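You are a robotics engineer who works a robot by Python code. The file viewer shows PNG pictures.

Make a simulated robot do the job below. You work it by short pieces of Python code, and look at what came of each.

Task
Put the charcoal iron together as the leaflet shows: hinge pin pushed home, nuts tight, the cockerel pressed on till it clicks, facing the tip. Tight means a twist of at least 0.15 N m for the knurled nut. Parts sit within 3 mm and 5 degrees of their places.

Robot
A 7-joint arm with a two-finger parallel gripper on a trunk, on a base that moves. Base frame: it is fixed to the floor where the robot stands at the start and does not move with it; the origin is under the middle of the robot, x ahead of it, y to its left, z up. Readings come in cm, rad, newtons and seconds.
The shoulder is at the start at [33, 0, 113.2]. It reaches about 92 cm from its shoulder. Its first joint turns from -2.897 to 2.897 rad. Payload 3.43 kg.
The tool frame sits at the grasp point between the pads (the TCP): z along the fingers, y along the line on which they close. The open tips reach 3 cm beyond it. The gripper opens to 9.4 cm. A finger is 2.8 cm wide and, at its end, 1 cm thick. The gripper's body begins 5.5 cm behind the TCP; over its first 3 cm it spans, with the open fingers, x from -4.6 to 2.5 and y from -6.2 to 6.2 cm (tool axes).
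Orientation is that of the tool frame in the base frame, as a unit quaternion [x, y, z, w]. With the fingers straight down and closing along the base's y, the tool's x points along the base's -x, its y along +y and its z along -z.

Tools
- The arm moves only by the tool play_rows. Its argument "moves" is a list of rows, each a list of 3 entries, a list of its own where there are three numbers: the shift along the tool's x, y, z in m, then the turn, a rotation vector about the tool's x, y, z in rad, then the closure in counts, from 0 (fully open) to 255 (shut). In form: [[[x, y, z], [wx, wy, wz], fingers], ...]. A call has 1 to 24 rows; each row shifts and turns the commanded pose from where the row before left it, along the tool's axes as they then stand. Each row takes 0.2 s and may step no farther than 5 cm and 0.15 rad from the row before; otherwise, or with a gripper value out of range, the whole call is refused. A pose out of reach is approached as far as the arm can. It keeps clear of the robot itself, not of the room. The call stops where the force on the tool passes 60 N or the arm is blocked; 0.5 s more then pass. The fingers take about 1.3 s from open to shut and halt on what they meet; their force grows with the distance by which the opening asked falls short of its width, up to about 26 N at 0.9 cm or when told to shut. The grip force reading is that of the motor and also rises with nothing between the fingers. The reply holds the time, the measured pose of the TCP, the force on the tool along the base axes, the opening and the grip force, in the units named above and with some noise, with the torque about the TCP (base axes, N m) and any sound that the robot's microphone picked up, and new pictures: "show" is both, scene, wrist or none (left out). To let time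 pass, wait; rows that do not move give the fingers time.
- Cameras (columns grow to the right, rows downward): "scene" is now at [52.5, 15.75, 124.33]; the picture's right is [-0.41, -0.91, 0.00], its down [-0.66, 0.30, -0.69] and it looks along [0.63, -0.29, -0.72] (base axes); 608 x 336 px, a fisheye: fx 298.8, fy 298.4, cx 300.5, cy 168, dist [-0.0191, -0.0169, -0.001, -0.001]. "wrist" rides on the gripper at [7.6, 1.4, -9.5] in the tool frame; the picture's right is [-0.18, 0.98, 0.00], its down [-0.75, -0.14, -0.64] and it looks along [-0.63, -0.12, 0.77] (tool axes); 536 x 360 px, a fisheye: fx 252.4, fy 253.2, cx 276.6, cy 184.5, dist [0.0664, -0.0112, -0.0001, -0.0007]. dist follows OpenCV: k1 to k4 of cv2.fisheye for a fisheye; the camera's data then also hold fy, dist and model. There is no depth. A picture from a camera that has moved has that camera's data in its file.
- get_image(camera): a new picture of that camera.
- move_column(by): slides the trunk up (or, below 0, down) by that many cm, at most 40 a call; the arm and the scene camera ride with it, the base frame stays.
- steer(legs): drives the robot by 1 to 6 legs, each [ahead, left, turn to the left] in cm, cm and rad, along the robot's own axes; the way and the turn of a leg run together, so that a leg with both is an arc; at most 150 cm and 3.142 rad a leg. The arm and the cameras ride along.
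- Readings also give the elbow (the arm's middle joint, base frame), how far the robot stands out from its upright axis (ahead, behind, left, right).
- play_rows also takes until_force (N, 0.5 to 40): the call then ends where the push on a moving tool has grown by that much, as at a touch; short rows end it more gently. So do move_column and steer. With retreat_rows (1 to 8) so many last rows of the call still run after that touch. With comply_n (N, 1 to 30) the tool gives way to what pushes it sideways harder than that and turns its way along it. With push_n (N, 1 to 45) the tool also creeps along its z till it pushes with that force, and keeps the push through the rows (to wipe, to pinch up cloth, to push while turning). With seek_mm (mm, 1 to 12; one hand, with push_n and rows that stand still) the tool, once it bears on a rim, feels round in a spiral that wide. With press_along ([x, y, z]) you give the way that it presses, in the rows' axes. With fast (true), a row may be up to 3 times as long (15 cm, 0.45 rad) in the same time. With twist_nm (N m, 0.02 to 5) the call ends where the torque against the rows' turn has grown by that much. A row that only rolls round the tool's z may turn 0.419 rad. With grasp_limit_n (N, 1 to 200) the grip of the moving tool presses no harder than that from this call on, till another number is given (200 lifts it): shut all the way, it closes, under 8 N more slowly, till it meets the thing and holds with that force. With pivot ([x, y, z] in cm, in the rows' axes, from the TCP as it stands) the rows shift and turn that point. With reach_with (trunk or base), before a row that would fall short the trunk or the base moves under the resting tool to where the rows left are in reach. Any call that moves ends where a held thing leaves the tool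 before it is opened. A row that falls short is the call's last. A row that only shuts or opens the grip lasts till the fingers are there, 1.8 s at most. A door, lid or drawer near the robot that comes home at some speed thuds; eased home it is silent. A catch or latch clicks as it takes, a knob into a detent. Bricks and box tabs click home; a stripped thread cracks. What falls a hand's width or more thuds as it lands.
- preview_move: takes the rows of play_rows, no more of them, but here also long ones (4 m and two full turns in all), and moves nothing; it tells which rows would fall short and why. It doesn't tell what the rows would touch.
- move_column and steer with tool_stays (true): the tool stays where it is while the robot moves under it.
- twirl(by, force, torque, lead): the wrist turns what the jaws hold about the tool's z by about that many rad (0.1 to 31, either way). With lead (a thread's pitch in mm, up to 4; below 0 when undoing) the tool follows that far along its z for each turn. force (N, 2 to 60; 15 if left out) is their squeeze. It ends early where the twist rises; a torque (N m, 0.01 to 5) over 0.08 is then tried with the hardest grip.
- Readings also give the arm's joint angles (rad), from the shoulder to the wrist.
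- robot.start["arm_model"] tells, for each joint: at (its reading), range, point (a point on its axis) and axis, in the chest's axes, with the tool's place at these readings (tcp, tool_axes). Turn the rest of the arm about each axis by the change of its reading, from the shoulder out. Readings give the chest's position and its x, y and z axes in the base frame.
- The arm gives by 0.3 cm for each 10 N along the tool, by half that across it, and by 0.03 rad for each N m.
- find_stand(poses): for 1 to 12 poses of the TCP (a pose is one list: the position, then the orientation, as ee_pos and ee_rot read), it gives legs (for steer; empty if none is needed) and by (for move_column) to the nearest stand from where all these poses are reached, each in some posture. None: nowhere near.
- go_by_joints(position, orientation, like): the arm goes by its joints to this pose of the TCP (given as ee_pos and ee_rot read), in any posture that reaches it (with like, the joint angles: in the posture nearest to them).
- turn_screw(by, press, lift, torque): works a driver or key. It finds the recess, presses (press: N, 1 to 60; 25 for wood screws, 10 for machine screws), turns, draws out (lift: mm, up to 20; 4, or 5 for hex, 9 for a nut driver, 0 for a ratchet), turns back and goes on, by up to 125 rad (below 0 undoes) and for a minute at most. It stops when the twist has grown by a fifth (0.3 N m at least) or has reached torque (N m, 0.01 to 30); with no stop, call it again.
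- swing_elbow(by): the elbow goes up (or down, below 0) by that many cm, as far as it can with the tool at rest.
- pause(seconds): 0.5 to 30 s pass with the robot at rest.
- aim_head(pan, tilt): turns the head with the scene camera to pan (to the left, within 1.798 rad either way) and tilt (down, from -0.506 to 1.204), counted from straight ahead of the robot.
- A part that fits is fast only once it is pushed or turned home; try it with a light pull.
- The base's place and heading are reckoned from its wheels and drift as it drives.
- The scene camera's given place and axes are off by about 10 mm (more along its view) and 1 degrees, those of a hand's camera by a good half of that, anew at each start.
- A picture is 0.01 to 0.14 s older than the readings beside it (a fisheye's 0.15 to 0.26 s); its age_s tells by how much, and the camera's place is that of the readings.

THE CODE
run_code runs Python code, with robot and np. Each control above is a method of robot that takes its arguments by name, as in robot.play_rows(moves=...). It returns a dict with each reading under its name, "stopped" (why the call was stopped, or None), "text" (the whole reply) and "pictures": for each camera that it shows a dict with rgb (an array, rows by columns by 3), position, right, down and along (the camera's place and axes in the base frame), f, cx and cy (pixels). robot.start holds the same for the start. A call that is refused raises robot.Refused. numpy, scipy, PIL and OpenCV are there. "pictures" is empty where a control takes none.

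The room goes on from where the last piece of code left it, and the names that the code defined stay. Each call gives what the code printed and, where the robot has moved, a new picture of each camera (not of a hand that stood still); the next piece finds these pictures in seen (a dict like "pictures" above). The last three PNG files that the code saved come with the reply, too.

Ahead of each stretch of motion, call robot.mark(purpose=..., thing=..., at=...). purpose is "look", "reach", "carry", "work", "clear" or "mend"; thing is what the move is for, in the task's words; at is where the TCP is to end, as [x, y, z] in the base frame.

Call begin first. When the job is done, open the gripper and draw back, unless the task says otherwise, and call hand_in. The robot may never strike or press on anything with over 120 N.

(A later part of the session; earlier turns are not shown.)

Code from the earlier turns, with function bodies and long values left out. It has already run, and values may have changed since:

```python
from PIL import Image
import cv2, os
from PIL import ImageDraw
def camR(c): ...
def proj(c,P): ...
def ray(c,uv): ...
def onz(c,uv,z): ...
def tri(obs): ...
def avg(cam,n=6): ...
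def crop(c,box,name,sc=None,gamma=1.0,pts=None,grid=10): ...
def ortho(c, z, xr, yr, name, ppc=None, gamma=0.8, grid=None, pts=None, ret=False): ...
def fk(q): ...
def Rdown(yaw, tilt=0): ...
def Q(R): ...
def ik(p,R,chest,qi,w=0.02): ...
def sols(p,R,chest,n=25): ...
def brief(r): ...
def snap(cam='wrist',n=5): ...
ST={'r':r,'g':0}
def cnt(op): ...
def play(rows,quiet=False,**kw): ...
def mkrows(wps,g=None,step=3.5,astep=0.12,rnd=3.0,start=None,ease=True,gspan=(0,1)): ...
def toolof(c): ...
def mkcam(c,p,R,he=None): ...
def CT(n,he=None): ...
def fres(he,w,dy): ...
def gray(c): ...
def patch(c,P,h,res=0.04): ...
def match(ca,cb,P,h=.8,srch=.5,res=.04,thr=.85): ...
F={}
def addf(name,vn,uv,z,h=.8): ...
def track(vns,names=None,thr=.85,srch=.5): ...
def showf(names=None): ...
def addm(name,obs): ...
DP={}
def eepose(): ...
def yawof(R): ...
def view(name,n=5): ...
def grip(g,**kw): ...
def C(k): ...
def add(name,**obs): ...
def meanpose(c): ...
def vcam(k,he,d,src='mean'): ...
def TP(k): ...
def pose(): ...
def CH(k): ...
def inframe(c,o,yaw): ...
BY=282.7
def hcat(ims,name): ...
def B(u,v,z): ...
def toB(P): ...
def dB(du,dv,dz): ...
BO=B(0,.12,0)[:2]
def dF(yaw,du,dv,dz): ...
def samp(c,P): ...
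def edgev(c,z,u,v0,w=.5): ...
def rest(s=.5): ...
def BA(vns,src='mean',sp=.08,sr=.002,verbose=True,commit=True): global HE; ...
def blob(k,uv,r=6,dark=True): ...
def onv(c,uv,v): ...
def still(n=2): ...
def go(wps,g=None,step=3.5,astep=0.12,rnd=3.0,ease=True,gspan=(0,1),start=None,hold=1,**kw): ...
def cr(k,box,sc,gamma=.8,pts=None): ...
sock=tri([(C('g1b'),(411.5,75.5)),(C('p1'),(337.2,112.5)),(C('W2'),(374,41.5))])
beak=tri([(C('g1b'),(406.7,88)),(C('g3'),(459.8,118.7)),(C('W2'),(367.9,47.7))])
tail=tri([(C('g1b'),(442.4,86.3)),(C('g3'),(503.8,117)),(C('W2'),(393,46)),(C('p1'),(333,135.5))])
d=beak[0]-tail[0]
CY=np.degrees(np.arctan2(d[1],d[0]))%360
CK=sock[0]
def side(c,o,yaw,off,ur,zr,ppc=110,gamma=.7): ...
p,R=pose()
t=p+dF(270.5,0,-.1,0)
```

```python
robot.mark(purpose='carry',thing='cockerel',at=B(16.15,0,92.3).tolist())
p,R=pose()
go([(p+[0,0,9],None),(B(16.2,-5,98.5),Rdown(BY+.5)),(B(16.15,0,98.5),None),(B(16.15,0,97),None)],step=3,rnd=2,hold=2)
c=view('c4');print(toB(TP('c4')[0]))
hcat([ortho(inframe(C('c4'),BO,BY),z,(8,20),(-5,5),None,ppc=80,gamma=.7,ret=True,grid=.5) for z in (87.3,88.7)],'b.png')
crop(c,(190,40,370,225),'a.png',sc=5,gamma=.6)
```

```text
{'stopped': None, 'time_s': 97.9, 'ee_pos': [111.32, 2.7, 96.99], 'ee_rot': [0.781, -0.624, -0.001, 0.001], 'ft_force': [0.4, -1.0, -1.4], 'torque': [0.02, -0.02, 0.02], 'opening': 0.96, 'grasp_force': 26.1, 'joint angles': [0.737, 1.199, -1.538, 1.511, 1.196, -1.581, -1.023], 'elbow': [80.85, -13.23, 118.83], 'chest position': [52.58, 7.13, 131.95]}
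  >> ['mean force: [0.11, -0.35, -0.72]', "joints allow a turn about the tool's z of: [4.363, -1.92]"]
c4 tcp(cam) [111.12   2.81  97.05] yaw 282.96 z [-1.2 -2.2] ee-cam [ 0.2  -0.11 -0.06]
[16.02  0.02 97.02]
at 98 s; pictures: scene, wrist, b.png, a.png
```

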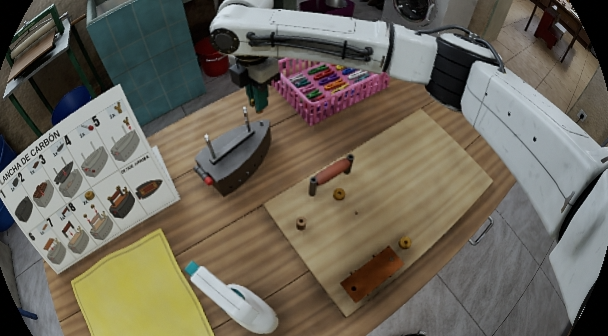

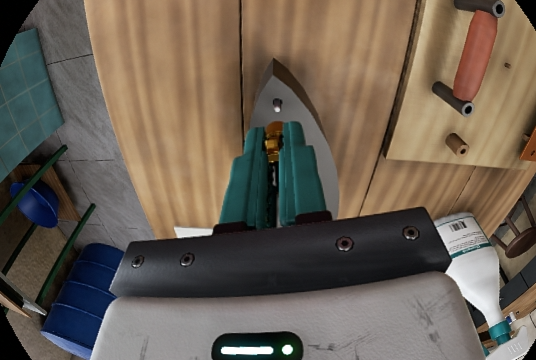

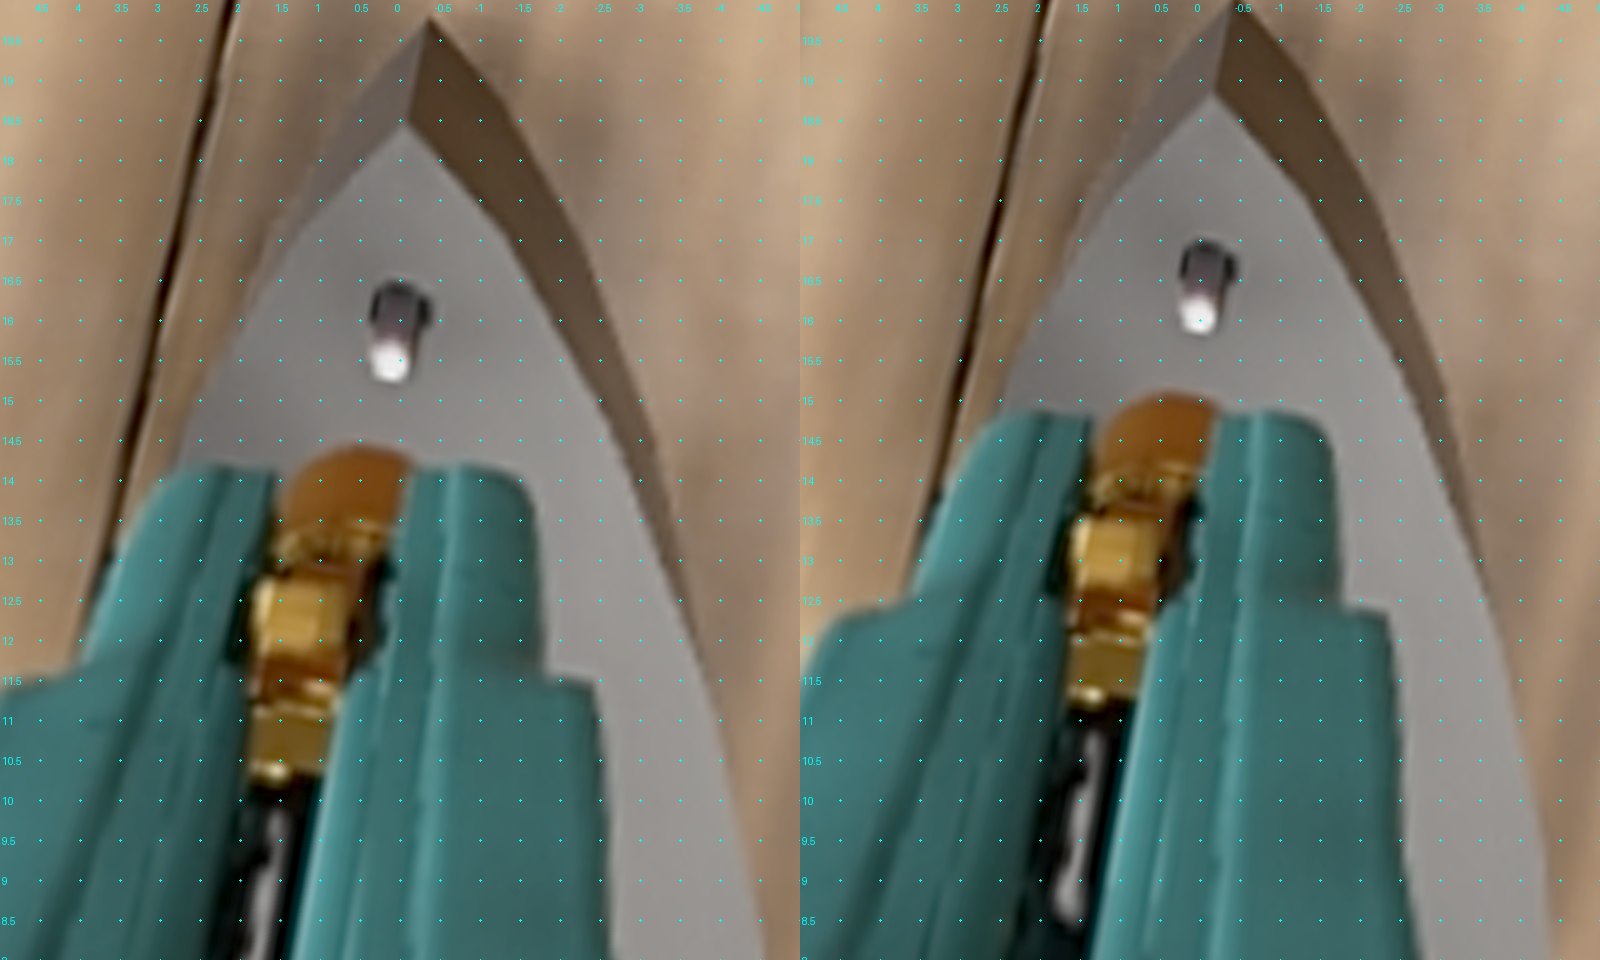

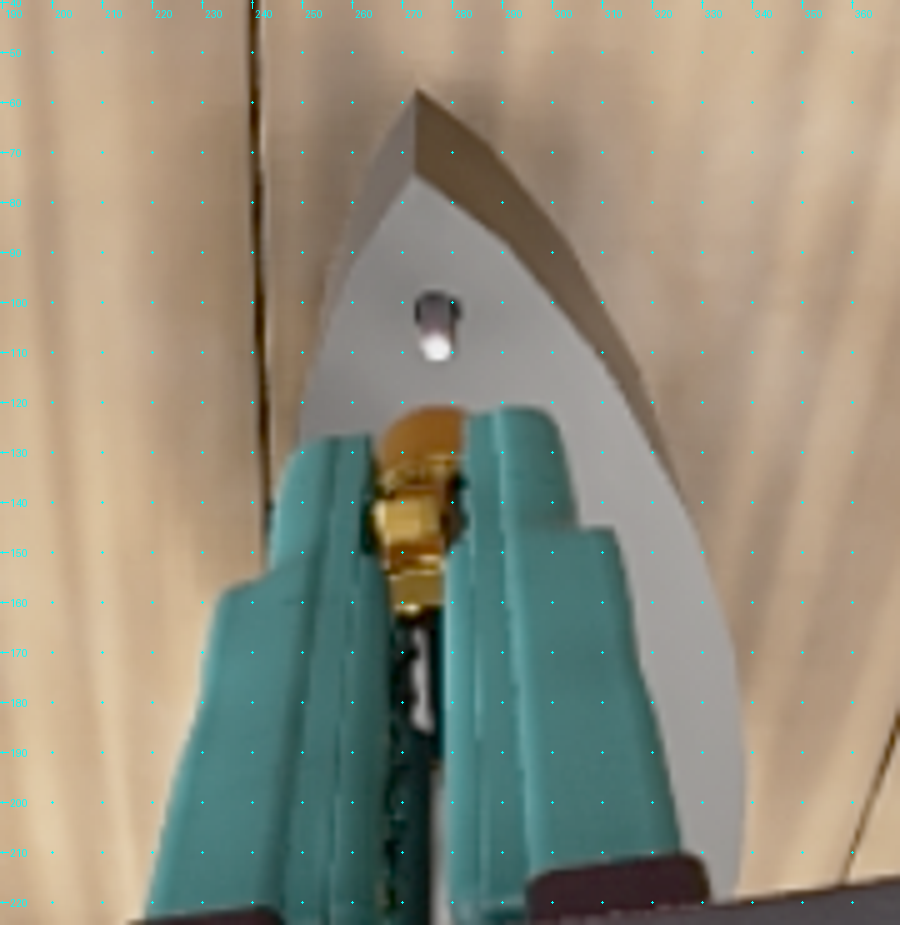

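```python
p,R=pose()
go([(p+dB(.17,-.02,-1),Rdown(BY-.1)),(p+dB(.17,-.02,-2.9),None)],step=.8,rnd=.2,hold=2)
c=view('c5');print(toB(TP('c5')[0]))
hcat([ortho(inframe(C(k),BO,BY),87.3,(13,20),(-3,3),None,ppc=130,gamma=.7,ret=True,grid=.5) for k in ('c4','c5')],'b.png')
```

```text
{'stopped': None, 'time_s': 99.6, 'ee_pos': [111.39, 2.21, 94.11], 'ee_rot': [0.782, -0.624, 0.003, -0.001], 'ft_force': [-0.7, -0.5, -0.6], 'torque': [-0.02, -0.01, 0.02], 'opening': 0.96, 'grasp_force': 26.7, 'joint angles': [0.733, 1.161, -1.562, 1.468, 1.159, -1.536, -1.051], 'elbow': [80.25, -12.56, 117.18], 'chest position': [52.58, 7.13, 131.95]}
  >> ['mean force: [-0.03, 0.0, -0.39]', "joints allow a turn about the tool's z of: [4.887, -1.92]"]
c5 tcp(cam) [111.23   2.3   94.21] yaw 282.96 z [ 4.  -0.2] ee-cam [ 0.16 -0.09 -0.1 ]
[16.53 -0.   94.16]
at 100 s; pictures: scene, wrist, b.png
```

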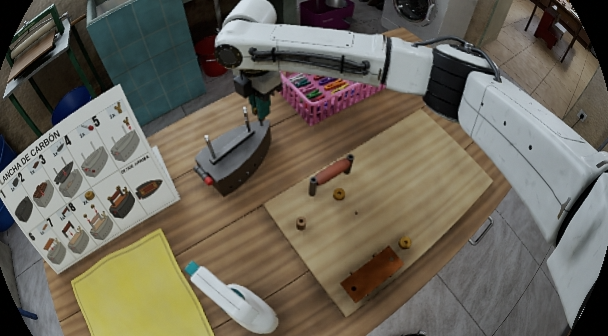

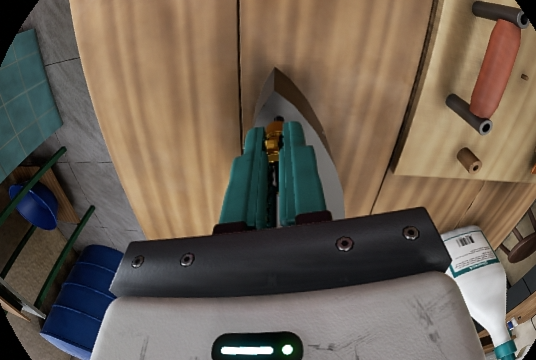

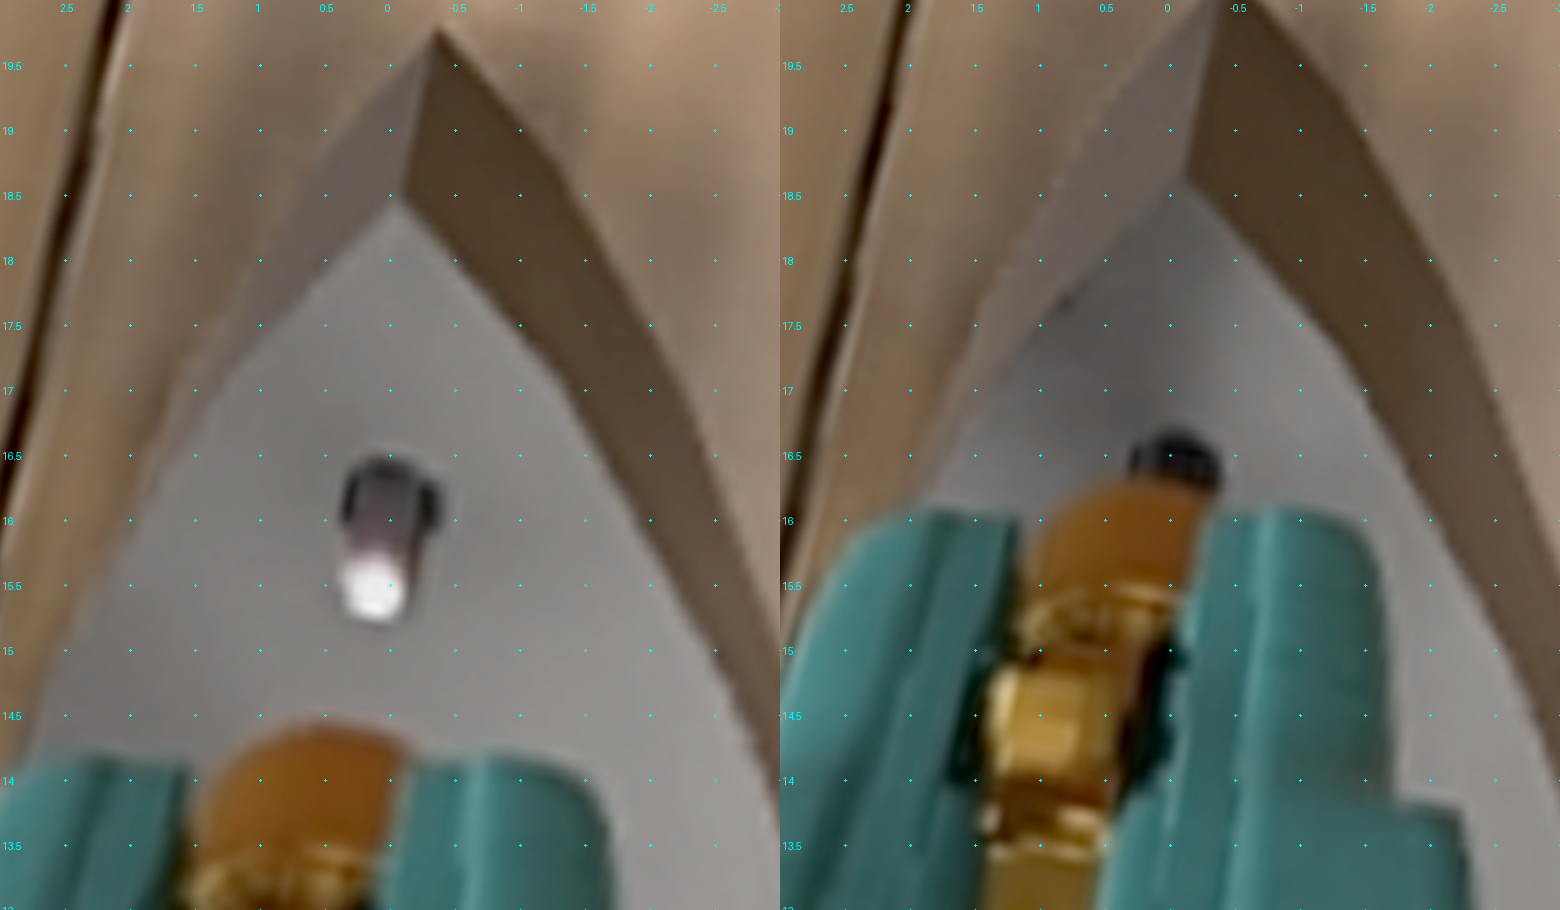

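```python
p,R=pose()
go([(p+dB(-.09,-.04,-.2),None),(p+dB(-.09,-.04,-2.2),None)],step=.17,rnd=.01,ease=False,until_force=4,hold=2)
rest();c=view('c6');print(toB(TP('c6')[0]))
hcat([ortho(inframe(C(k),BO,BY),87.3,(13,20),(-3,3),None,ppc=130,gamma=.7,ret=True,grid=.5) for k in ('c6',)],'b.png')
```

```text
{'stopped': "stopped in row 9: the force on the tool changed by as much as was asked; the commanded pose now lies on the row's line, as far along as the tool got", 'time_s': 101.9, 'ee_pos': [111.22, 2.47, 93.18], 'ee_rot': [0.783, -0.622, -0.002, -0.003], 'ft_force': [0.2, 2.7, -0.1], 'torque': [0.13, 0.02, -0.03], 'opening': 0.96, 'grasp_force': 25.8, 'joint angles': [0.731, 1.157, -1.581, 1.454, 1.164, -1.506, -1.056], 'elbow': [80.01, -12.61, 117.28], 'chest position': [52.58, 7.15, 131.97]}
  >> ["joints allow a turn about the tool's z of: [4.712, -1.92]", "stopped in row 9: the force on the tool changed by as much as was asked; the commanded pose now lies on the row's line, as far along as the tool got"]
rest [111.22, 2.46, 93.18] [-0.49, 3.21, -0.62] [0.14, 0.09, 0.01]
c6 tcp(cam) [111.19   2.44  93.14] yaw 283.05 z [0.2 9.5] ee-cam [0.03 0.02 0.04]
[16.31 -0.06 93.16]
at 102 s; pictures: scene, wrist, b.png
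```

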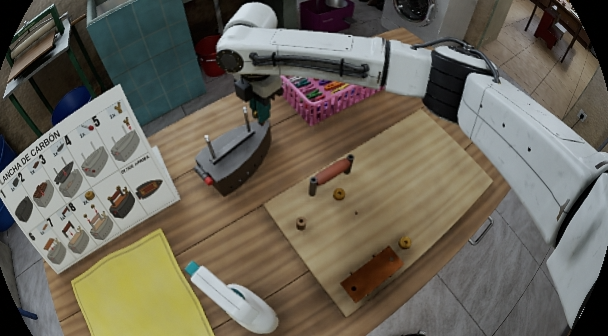

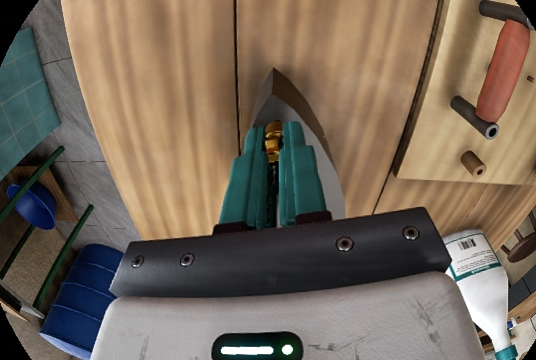

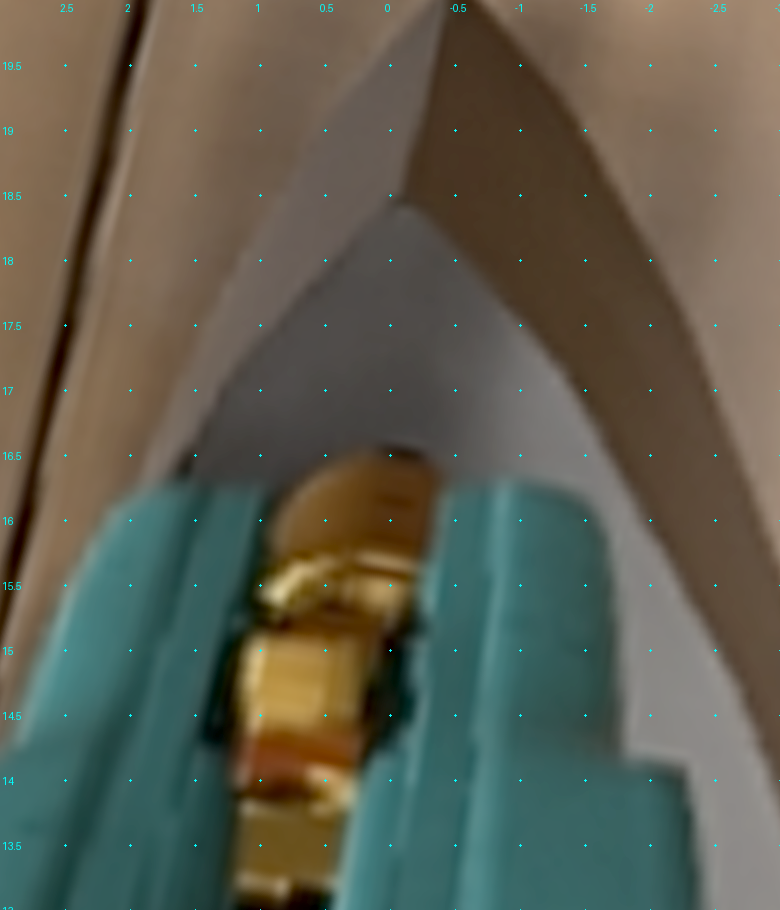

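```python
p,R=pose()
robot.mark(purpose='work',thing='cockerel',at=(p+dB(-.1,0,-1.0)).tolist())
go([(p+dB(-.1,0,-.08),None),(p+dB(-.12,0,-1.5),None)],step=.15,rnd=.01,ease=False,until_force=8,hold=2)
r=rest();print(r['text'][-200:]);c=view('c7');print(toB(TP('c7')[0]))
hcat([ortho(inframe(C(k),BO,BY),87.3,(13,20),(-3,3),None,ppc=130,gamma=.7,ret=True,grid=.5) for k in ('c7',)],'b.png')
```

```text
{'stopped': "stopped in row 12: the force on the tool changed by as much as was asked; the commanded pose now lies on the row's line, as far along as the tool got", 'time_s': 105.3, 'ee_pos': [111.32, 2.55, 92.24], 'ee_rot': [0.782, -0.623, -0.001, -0.003], 'ft_force': [0.0, 0.1, 0.7], 'torque': [-0.01, 0.0, 0.0], 'opening': 0.96, 'grasp_force': 25.4, 'joint angles': [0.723, 1.143, -1.588, 1.435, 1.148, -1.494, -1.061], 'elbow': [80.37, -12.27, 116.47], 'chest position': [52.57, 7.13, 131.97]}
  >> ["joints allow a turn about the tool's z of: [4.538, -1.92]", 'heard: snap', "stopped in row 12: the force on the tool changed by as much as was asked; the commanded pose now lies on the row's line, as far along as the tool got"]
rest [111.32, 2.55, 92.24] [-0.81, 0.38, 1.43] [-0.04, 0.02, 0.03]
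8, 7.12, 0.003]
stands out: [97.0, 45.0, 33.8, 33.6]
chest position: [52.57, 7.13, 131.98]
chest axes: [[1.0, 0.0042, -0.0002], [-0.0042, 1.0, 0.0], [0.0002, 0.0, 1.0]]
head pan, tilt: [-0.618, 0.998]
c7 tcp(cam) [111.39   2.58  92.07] yaw 283.06 z [2.3 4.2] ee-cam [-0.07 -0.03  0.17]
[16.23  0.11 92.16]
at 106 s; pictures: scene, wrist, b.png
```

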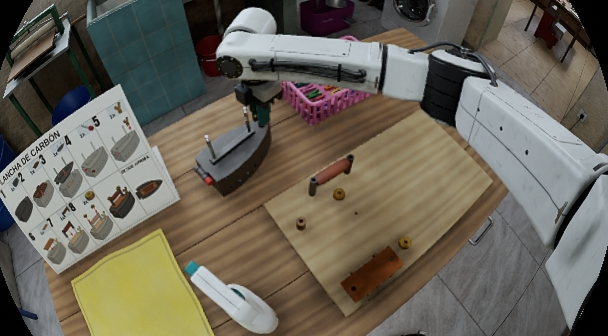

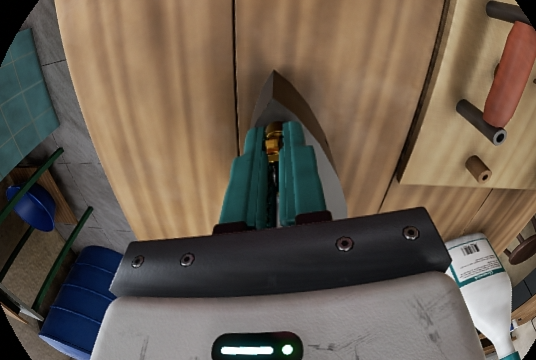

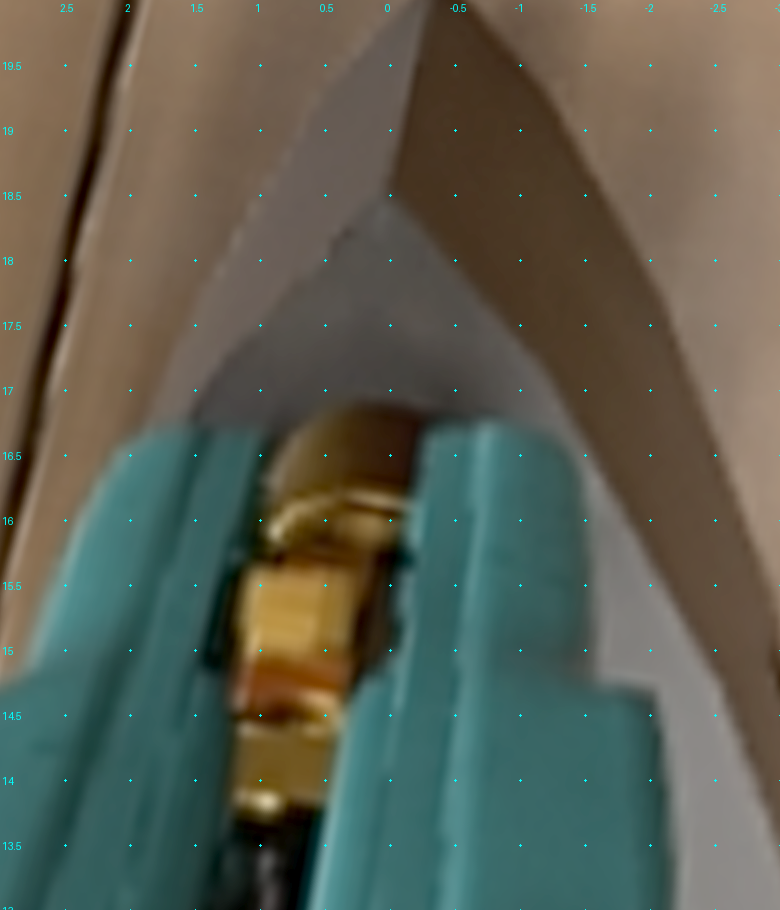

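```python
p,R=pose()
r=go([(p+dB(0,0,.5),None)],step=.07,rnd=.01,ease=False,until_force=5,hold=2)
print(toB(pose()[0]))
```

```text
{'stopped': "stopped in row 5: the force on the tool changed by as much as was asked; the commanded pose now lies on the row's line, as far along as the tool got", 'time_s': 107.3, 'ee_pos': [111.32, 2.55, 92.25], 'ee_rot': [0.782, -0.623, -0.001, -0.003], 'ft_force': [-0.5, -0.3, -2.1], 'torque': [-0.02, 0.03, 0.01], 'opening': 0.96, 'grasp_force': 25.7, 'joint angles': [0.723, 1.143, -1.587, 1.435, 1.148, -1.496, -1.061], 'elbow': [80.37, -12.27, 116.47], 'chest position': [52.58, 7.13, 131.98]}
  >> ["joints allow a turn about the tool's z of: [4.538, -1.92]", "stopped in row 5: the force on the tool changed by as much as was asked; the commanded pose now lies on the row's line, as far along as the tool got"]
[16.23  0.11 92.16]
at 107 s; pictures: scene, wrist
```

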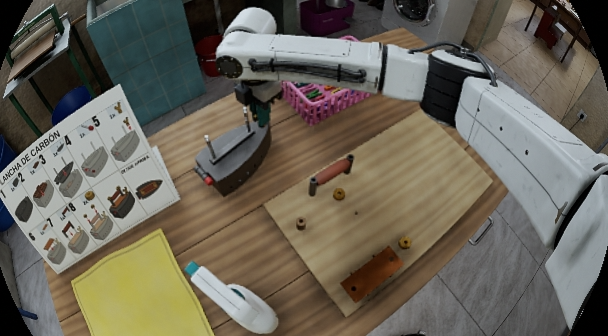

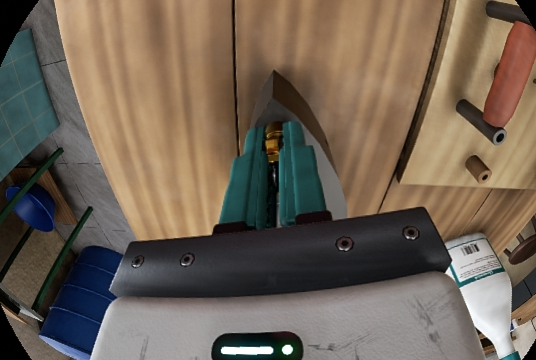

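```python
qc=np.array([1.58,1.03,-2.08,2.35,.85,-1.63,-.68])
for cz in (132,141):
  for P in ([70.6,1.6,84.7],[70.6,1.6,89],[72,1.6,93],[78,3,95],[85,5,100],[71.4,-7.7,84.3],[71.4,-7.7,89],[109,11,91]):
    q,e,el=ik(np.array(P,float),Rdown(270),np.array([52.5,7.1,cz]),qc,.1);print(cz,P,round(e,2),q,el)
hcat([ortho(C('c1'),z,(66,76),(-11,10),None,ppc=60,gamma=.7,ret=True) for z in (82.5,)],'a.png')
hcat([ortho(C('S0'),z,(66,76),(-11,10),None,ppc=60,gamma=.7,ret=True) for z in (82.4,)],'b.png')
```

```text
132 [70.6, 1.6, 84.7] 1.57 [ 1.84  0.97 -2.57  2.48  0.5  -1.6  -0.61] [ 46.78 -21.33 108.59]
132 [70.6, 1.6, 89] 1.12 [ 2.06  0.81 -2.57  2.57  0.43 -1.83 -0.8 ] [ 42.63 -15.78 104.29]
132 [72, 1.6, 93] 3.02 [ 2.18  0.63 -2.51  2.57  0.4  -2.01 -0.96] [ 43.28 -10.13 100.27]
132 [78, 3, 95] 1.13 [ 1.66  0.75 -2.12  2.57  0.71 -2.01 -0.63] [ 53.48 -17.07 103.66]
132 [85, 5, 100] 0.0 [ 1.27  1.06 -1.81  2.52  1.08 -1.85 -0.33] [ 65.43 -22.26 113.05]
132 [71.4, -7.7, 84.3] 0.0 [ 1.93  1.15 -2.51  2.4   0.59 -1.38 -0.78] [ 43.04 -24.24 114.17]
132 [71.4, -7.7, 89] 0.0 [ 1.95  1.19 -2.42  2.53  0.67 -1.47 -0.77] [ 42.49 -24.87 115.66]
132 [109, 11, 91] 0.0 [ 0.63  1.14 -1.65  1.53  1.14 -1.48 -0.63] [ 81.81  -9.55 116.13]
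141 [70.6, 1.6, 84.7] 3.95 [ 1.84  0.85 -2.57  2.19  0.5  -1.47 -0.74] [ 47.62 -18.32 114.19]
141 [70.6, 1.6, 89] 2.93 [ 1.84  0.91 -2.57  2.33  0.5  -1.53 -0.68] [ 47.19 -19.91 115.88]
141 [72, 1.6, 93] 0.77 [ 1.82  0.96 -2.57  2.45  0.48 -1.58 -0.61] [ 47.43 -21.07 117.14]
141 [78, 3, 95] 0.0 [ 1.6   0.94 -2.37  2.41  0.6  -1.62 -0.52] [ 54.14 -21.38 117.02]
141 [85, 5, 100] 0.0 [ 1.36  0.92 -2.04  2.36  0.81 -1.75 -0.47] [ 61.84 -20.03 117.22]
141 [71.4, -7.7, 84.3] 0.03 [ 2.19  0.83 -2.57  2.13  0.42 -1.4  -1.11] [ 39.34 -14.67 113.76]
141 [71.4, -7.7, 89] 0.0 [ 1.91  1.11 -2.57  2.28  0.53 -1.29 -0.79] [ 43.72 -23.51 121.63]
141 [109, 11, 91] 0.0 [ 0.56  1.04 -1.73  1.32  1.08 -1.31 -0.7 ] [ 81.27  -6.57 121.68]
at 107 s; pictures: a.png, b.png
```

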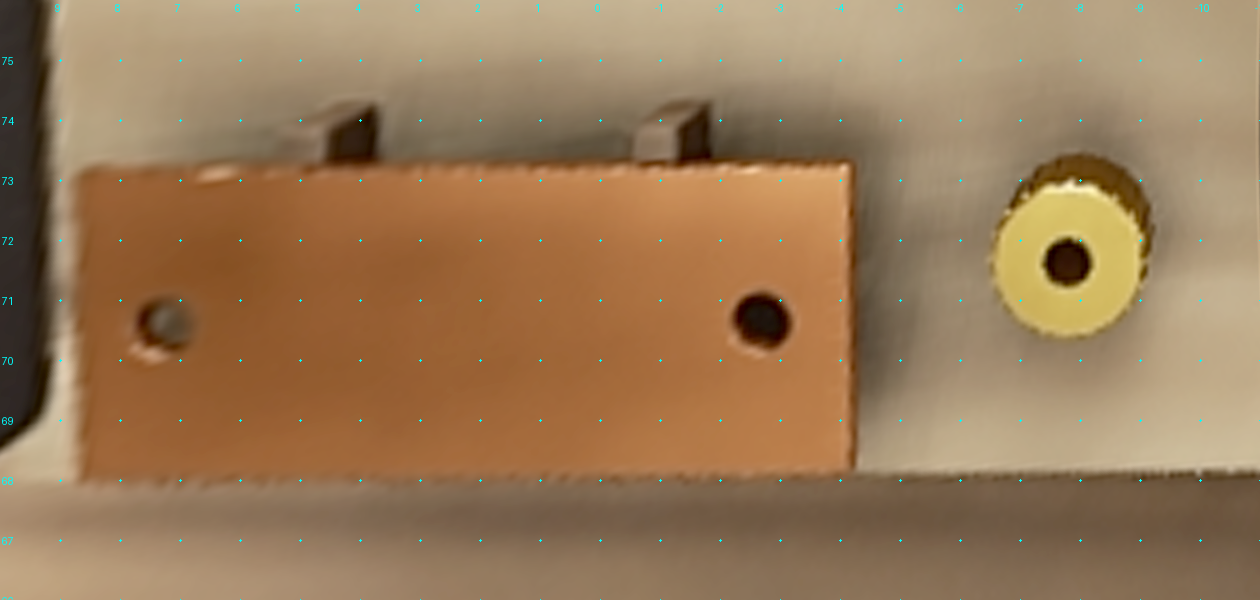

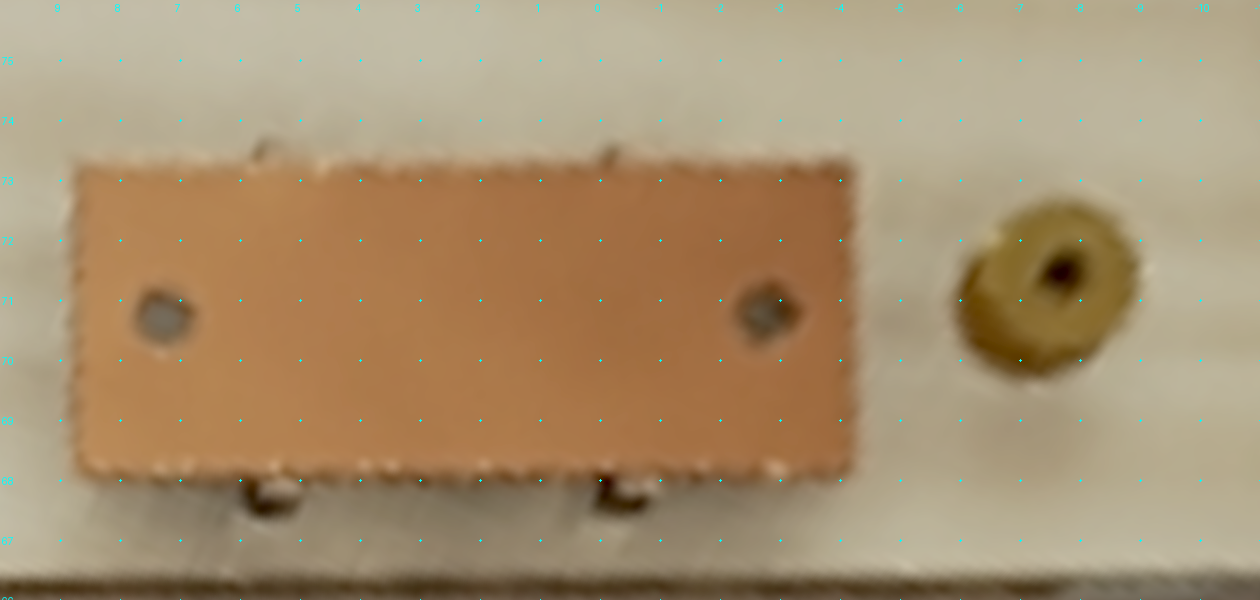

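```python
for ch in ([48,13,132],[47,16,132]):
  for P in ([70.6,1.6,84.7],[70.6,1.6,90],[74,1.6,94],[85,5,100],[71.4,-7.7,84.3],[71.4,-7.7,90],[109,11,91],[109,11,106],[110.4,6.4,97]):
    q,e,el=ik(np.array(P,float),Rdown(270),np.array(ch,float),qc,.1);print(ch,P,round(e,2),q,el)
```

```text
[48, 13, 132] [70.6, 1.6, 84.7] 0.0 [ 1.8   1.07 -2.43  2.39  0.61 -1.47 -0.69] [ 43.28 -17.86 111.64]
[48, 13, 132] [70.6, 1.6, 90] 0.0 [ 1.8   1.11 -2.33  2.52  0.71 -1.58 -0.67] [ 43.24 -18.76 113.09]
[48, 13, 132] [74, 1.6, 94] 0.0 [ 1.71  1.1  -2.13  2.54  0.86 -1.68 -0.64] [ 46.78 -19.21 113.29]
[48, 13, 132] [85, 5, 100] 0.0 [ 1.31  1.13 -1.74  2.36  1.14 -1.77 -0.53] [ 60.1  -18.21 115.63]
[48, 13, 132] [71.4, -7.7, 84.3] 0.0 [ 1.89  1.14 -2.31  2.26  0.76 -1.36 -0.94] [ 40.52 -18.97 114.36]
[48, 13, 132] [71.4, -7.7, 90] 0.0 [ 1.91  1.19 -2.19  2.39  0.86 -1.47 -0.93] [ 39.8  -19.72 116.15]
[48, 13, 132] [109, 11, 91] 0.0 [ 0.6   1.19 -1.63  1.3   1.21 -1.41 -0.83] [ 78.39  -3.34 117.93]
[48, 13, 132] [109, 11, 106] 0.0 [ 0.65  1.37 -1.49  1.49  1.37 -1.64 -0.75] [ 79.19  -6.18 125.06]
[48, 13, 132] [110.4, 6.4, 97] 0.0 [ 0.66  1.27 -1.58  1.3   1.29 -1.49 -0.91] [ 78.38  -5.69 121.21]
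[47, 16, 132] [70.6, 1.6, 84.7] 0.0 [ 1.82  1.09 -2.37  2.34  0.67 -1.44 -0.77] [ 41.79 -15.3  112.46]
[47, 16, 132] [70.6, 1.6, 90] 0.0 [ 1.83  1.13 -2.27  2.47  0.77 -1.55 -0.75] [ 41.55 -16.18 114.01]
[47, 16, 132] [74, 1.6, 94] 0.0 [ 1.73  1.12 -2.08  2.48  0.91 -1.65 -0.73] [ 45.01 -16.74 114.3 ]
[47, 16, 132] [85, 5, 100] 0.0 [ 1.35  1.15 -1.73  2.31  1.16 -1.74 -0.61] [ 58.07 -16.02 116.48]
[47, 16, 132] [71.4, -7.7, 84.3] 0.0 [ 1.88  1.15 -2.24  2.19  0.82 -1.34 -1.02] [ 39.74 -16.23 114.75]
[47, 16, 132] [71.4, -7.7, 90] 0.0 [ 1.9   1.19 -2.13  2.32  0.91 -1.46 -1.01] [ 38.92 -16.95 116.56]
[47, 16, 132] [109, 11, 91] 0.0 [ 0.61  1.2  -1.63  1.23  1.24 -1.4  -0.91] [ 77.39  -0.73 118.4 ]
[47, 16, 132] [109, 11, 106] 0.0 [ 0.67  1.38 -1.49  1.43  1.37 -1.63 -0.83] [ 77.9   -3.76 125.41]
[47, 16, 132] [110.4, 6.4, 97] 0.0 [ 0.66  1.29 -1.57  1.22  1.3  -1.47 -1.  ] [ 77.48  -2.78 121.68]
at 107 s; pictures: none, as the robot has not moved
```

```python
robot.mark(purpose='clear',thing='cockerel',at=B(16.2,0,102.5).tolist())
grip(cnt(3.0))
p,R=pose()
go([(p+[0,0,10.3],None)],g=cnt(7.4),step=3,hold=2)
c=view('c8')
robot.mark(purpose='reach',thing='heat shield',at=[70.6,1.7,84.8])
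r=robot.steer(legs=[[-4.5,6,0]]);ST['r']=r;brief(r);print(r['robot x, y, heading'])
rest();c=view('c9');S8=snap('scene')
crop(C('c8'),(190,30,370,225),'a.png',sc=5,gamma=.6)
crop(C('c9'),(0,0,536,225),'b.png',sc=3,gamma=.7,grid=20,pts=[F[n]['P'] for n in ('handleL','handleR','shL','shR','bcFL','bcNL','nutA')])
crop(S8,(170,70,320,215),'c.png',sc=7,gamma=.6)
```

```text
{'stopped': None, 'time_s': 108.0, 'ee_pos': [111.26, 2.56, 92.23], 'ee_rot': [0.782, -0.623, 0.0, -0.002], 'ft_force': [-1.0, -0.4, 0.2], 'torque': [0.0, 0.01, -0.02], 'opening': 2.95, 'grasp_force': 0.1, 'joint angles': [0.721, 1.143, -1.587, 1.431, 1.148, -1.496, -1.063], 'elbow': [80.55, -12.17, 116.42], 'chest position': [52.58, 7.13, 131.98]}
  >> ['mean force: [-0.39, -0.11, -0.66]', "joints allow a turn about the tool's z of: [4.538, -1.92]"]
{'stopped': None, 'time_s': 109.5, 'ee_pos': [111.25, 2.48, 102.37], 'ee_rot': [0.783, -0.622, 0.002, -0.003], 'ft_force': [-0.3, 0.5, 0.8], 'torque': [0.01, 0.01, 0.01], 'opening': 7.42, 'grasp_force': 0.1, 'joint angles': [0.75, 1.264, -1.478, 1.576, 1.258, -1.653, -0.997], 'elbow': [80.91, -14.02, 121.12], 'chest position': [52.58, 7.13, 131.96]}
  >> ['mean force: [-0.4, -0.12, 0.17]', "joints allow a turn about the tool's z of: [4.189, -1.92]"]
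c8 tcp(cam) [111.27   2.51 102.3 ] yaw 283.15 z [5.7 2.8] ee-cam [-0.02 -0.03  0.07]
{'stopped': None, 'time_s': 110.9, 'ee_pos': [106.77, 8.48, 102.35], 'ee_rot': [0.783, -0.622, 0.002, -0.003], 'ft_force': [0.3, 0.0, -0.6], 'torque': [0.05, 0.0, -0.03], 'opening': 7.42, 'grasp_force': 0.0, 'joint angles': [0.752, 1.264, -1.478, 1.578, 1.258, -1.655, -0.997], 'elbow': [76.57, -8.28, 121.15], 'chest position': [48.0, 13.21, 131.94]}
[15.11, 13.12, 0.004]
rest [106.79, 8.45, 102.34] [0.22, 0.15, 0.18] [0.0, -0.03, -0.01]
c9 tcp(cam) [106.66   8.48 102.4 ] yaw 283.16 z [7.  2.5] ee-cam [ 0.13 -0.03 -0.06]
at 111 s; pictures: scene, wrist, a.png, b.png, c.png
```

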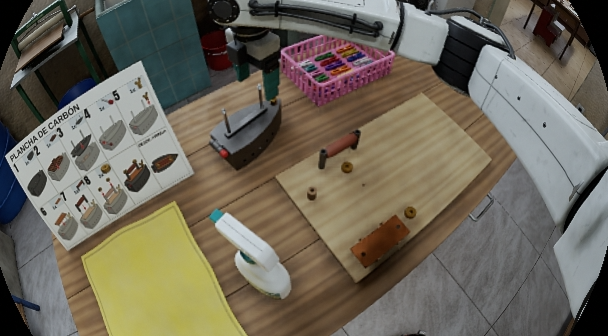

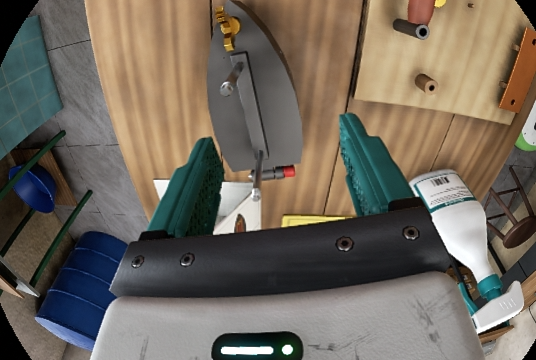

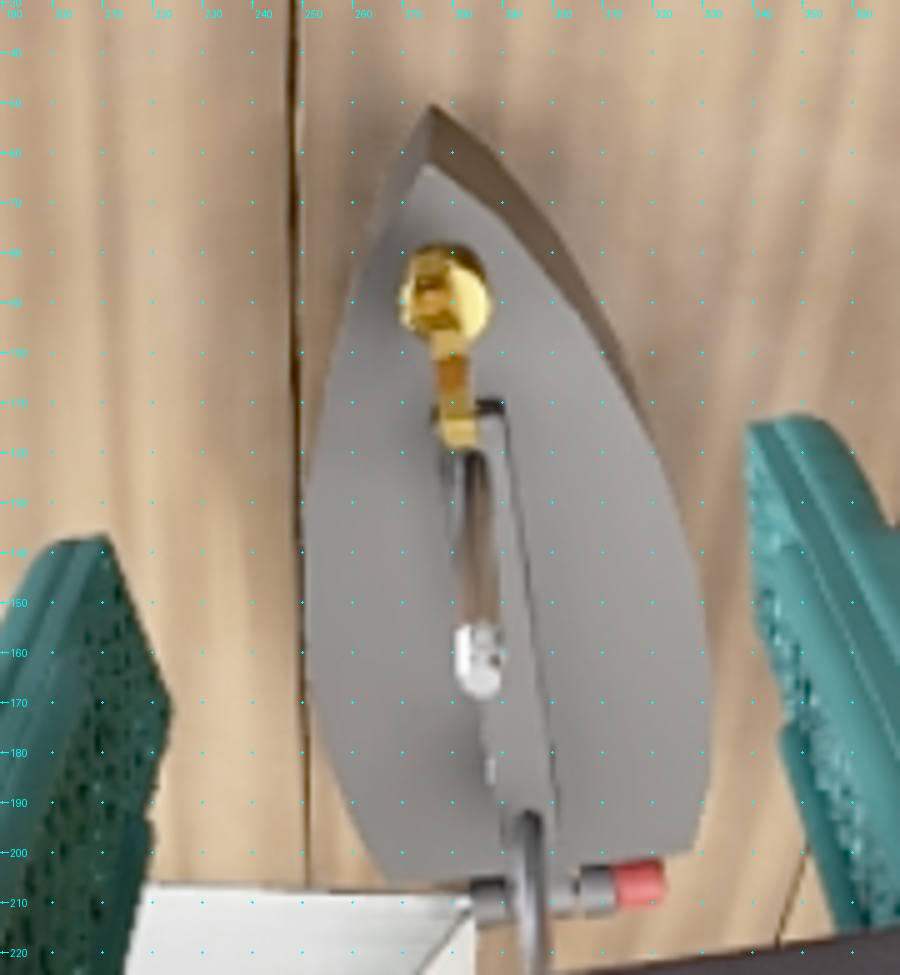

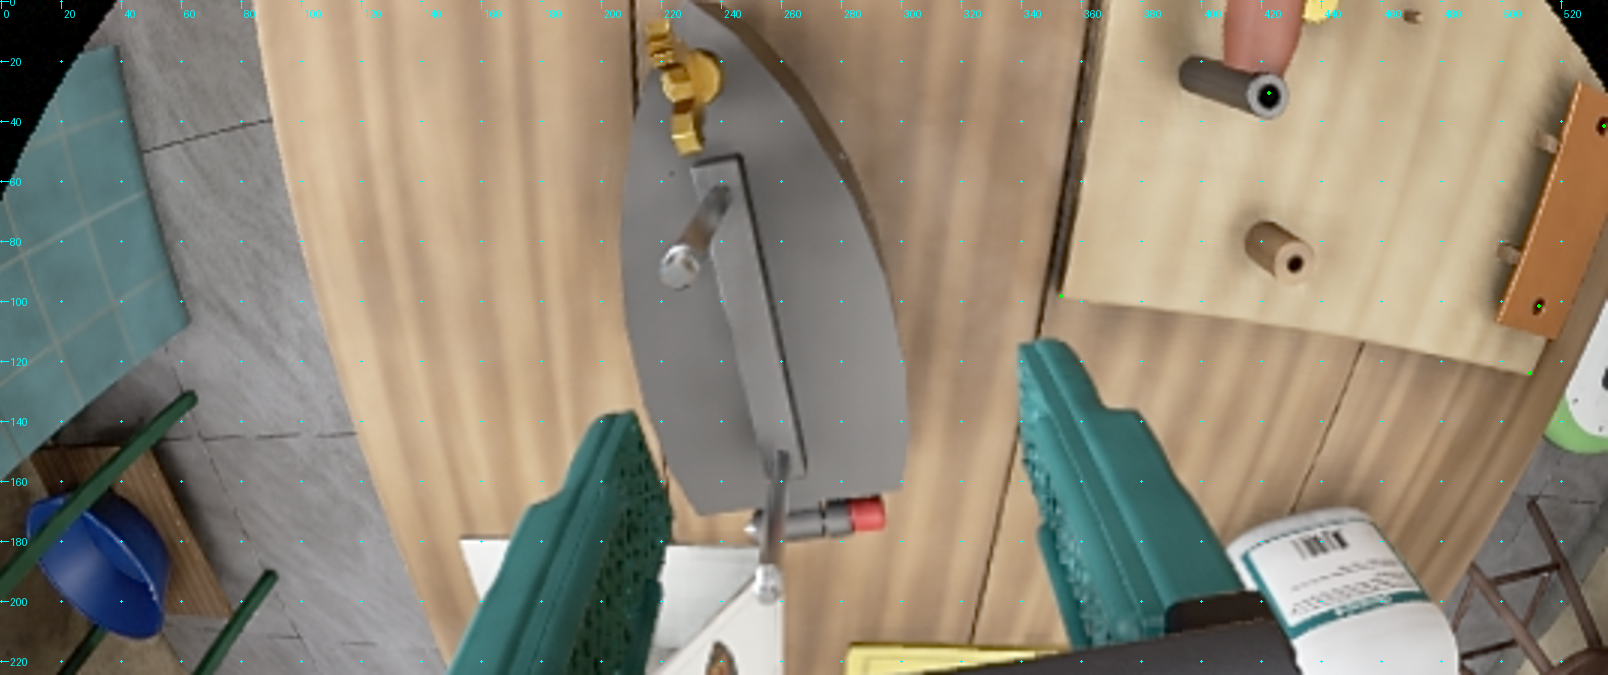

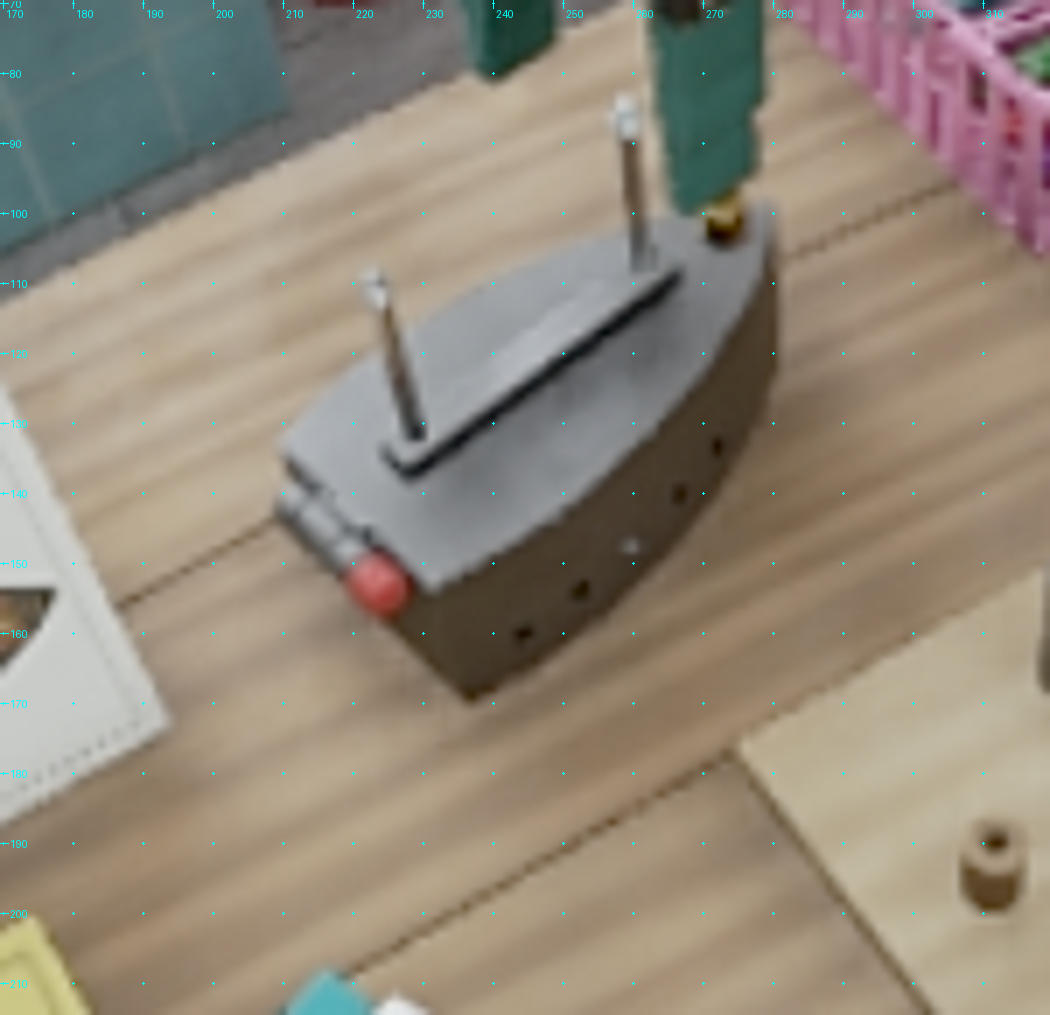

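```python
SF=tri([(C('c8'),(285.7,164.8)),(C('c9'),(225.7,90.2))]);print(SF,toB(SF[0]))
print(toB(onz(C('c9'),np.array([255.3,197.3]),SF[0][2])))
print(tri([(C('c8'),(285.7,164.8)),(C('l10'),(263.3,85))]))
hcat([ortho(inframe(C(k),BO,BY),88.6,(-4,20),(-6,6),None,ppc=48,gamma=.6,ret=True) for k in ('c8','c9')],'a.png')
wps=[([86,4,100],Rdown(275)),([72,1.8,92],Rdown(270.2)),([70.6,1.7,89.5],None),([70.6,1.7,88],None)]
print(robot.preview_move(moves=mkrows(wps,rnd=1.5))['text'])
go(wps,g=cnt(7.0),rnd=1.5,hold=2)
c=view('s1')
hcat([ortho(CH('s1'),82.55-TP('s1')[0][2],(-9,8),(-6,6),None,ppc=60,gamma=.7,ret=True)],'b.png')
```

```text
(array([110.4 ,   6.42,  95.85]), [array([ 0.5, -0.4]), array([-0.6,  0.5])]) [12.27  0.03 95.85]
[ 2.33  0.21 95.85]
(array([110.42,   6.41,  95.9 ]), [array([ 0.2, -0. ]), array([-0.2,  0.1])])
every row is in reach
{'stopped': None, 'time_s': 114.8, 'ee_pos': [70.56, 1.69, 88.24], 'ee_rot': [0.708, -0.706, 0.001, 0.0], 'ft_force': [-1.0, 0.1, -0.3], 'torque': [-0.01, -0.01, 0.02], 'opening': 7.14, 'grasp_force': 0.0, 'joint angles': [1.798, 1.115, -2.377, 2.48, 0.668, -1.518, -0.665], 'elbow': [43.23, -18.85, 113.48], 'chest position': [48.01, 13.17, 131.97]}
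  >> ['mean force: [-0.08, 0.15, 0.12]', "joints allow a turn about the tool's z of: [4.363, -2.618]"]
s1 tcp(cam) [70.3   1.78 88.16] yaw 270.34 z [5.1 1.7] ee-cam [ 0.26 -0.09  0.08]
at 115 s; pictures: scene, wrist, a.png, b.png
```

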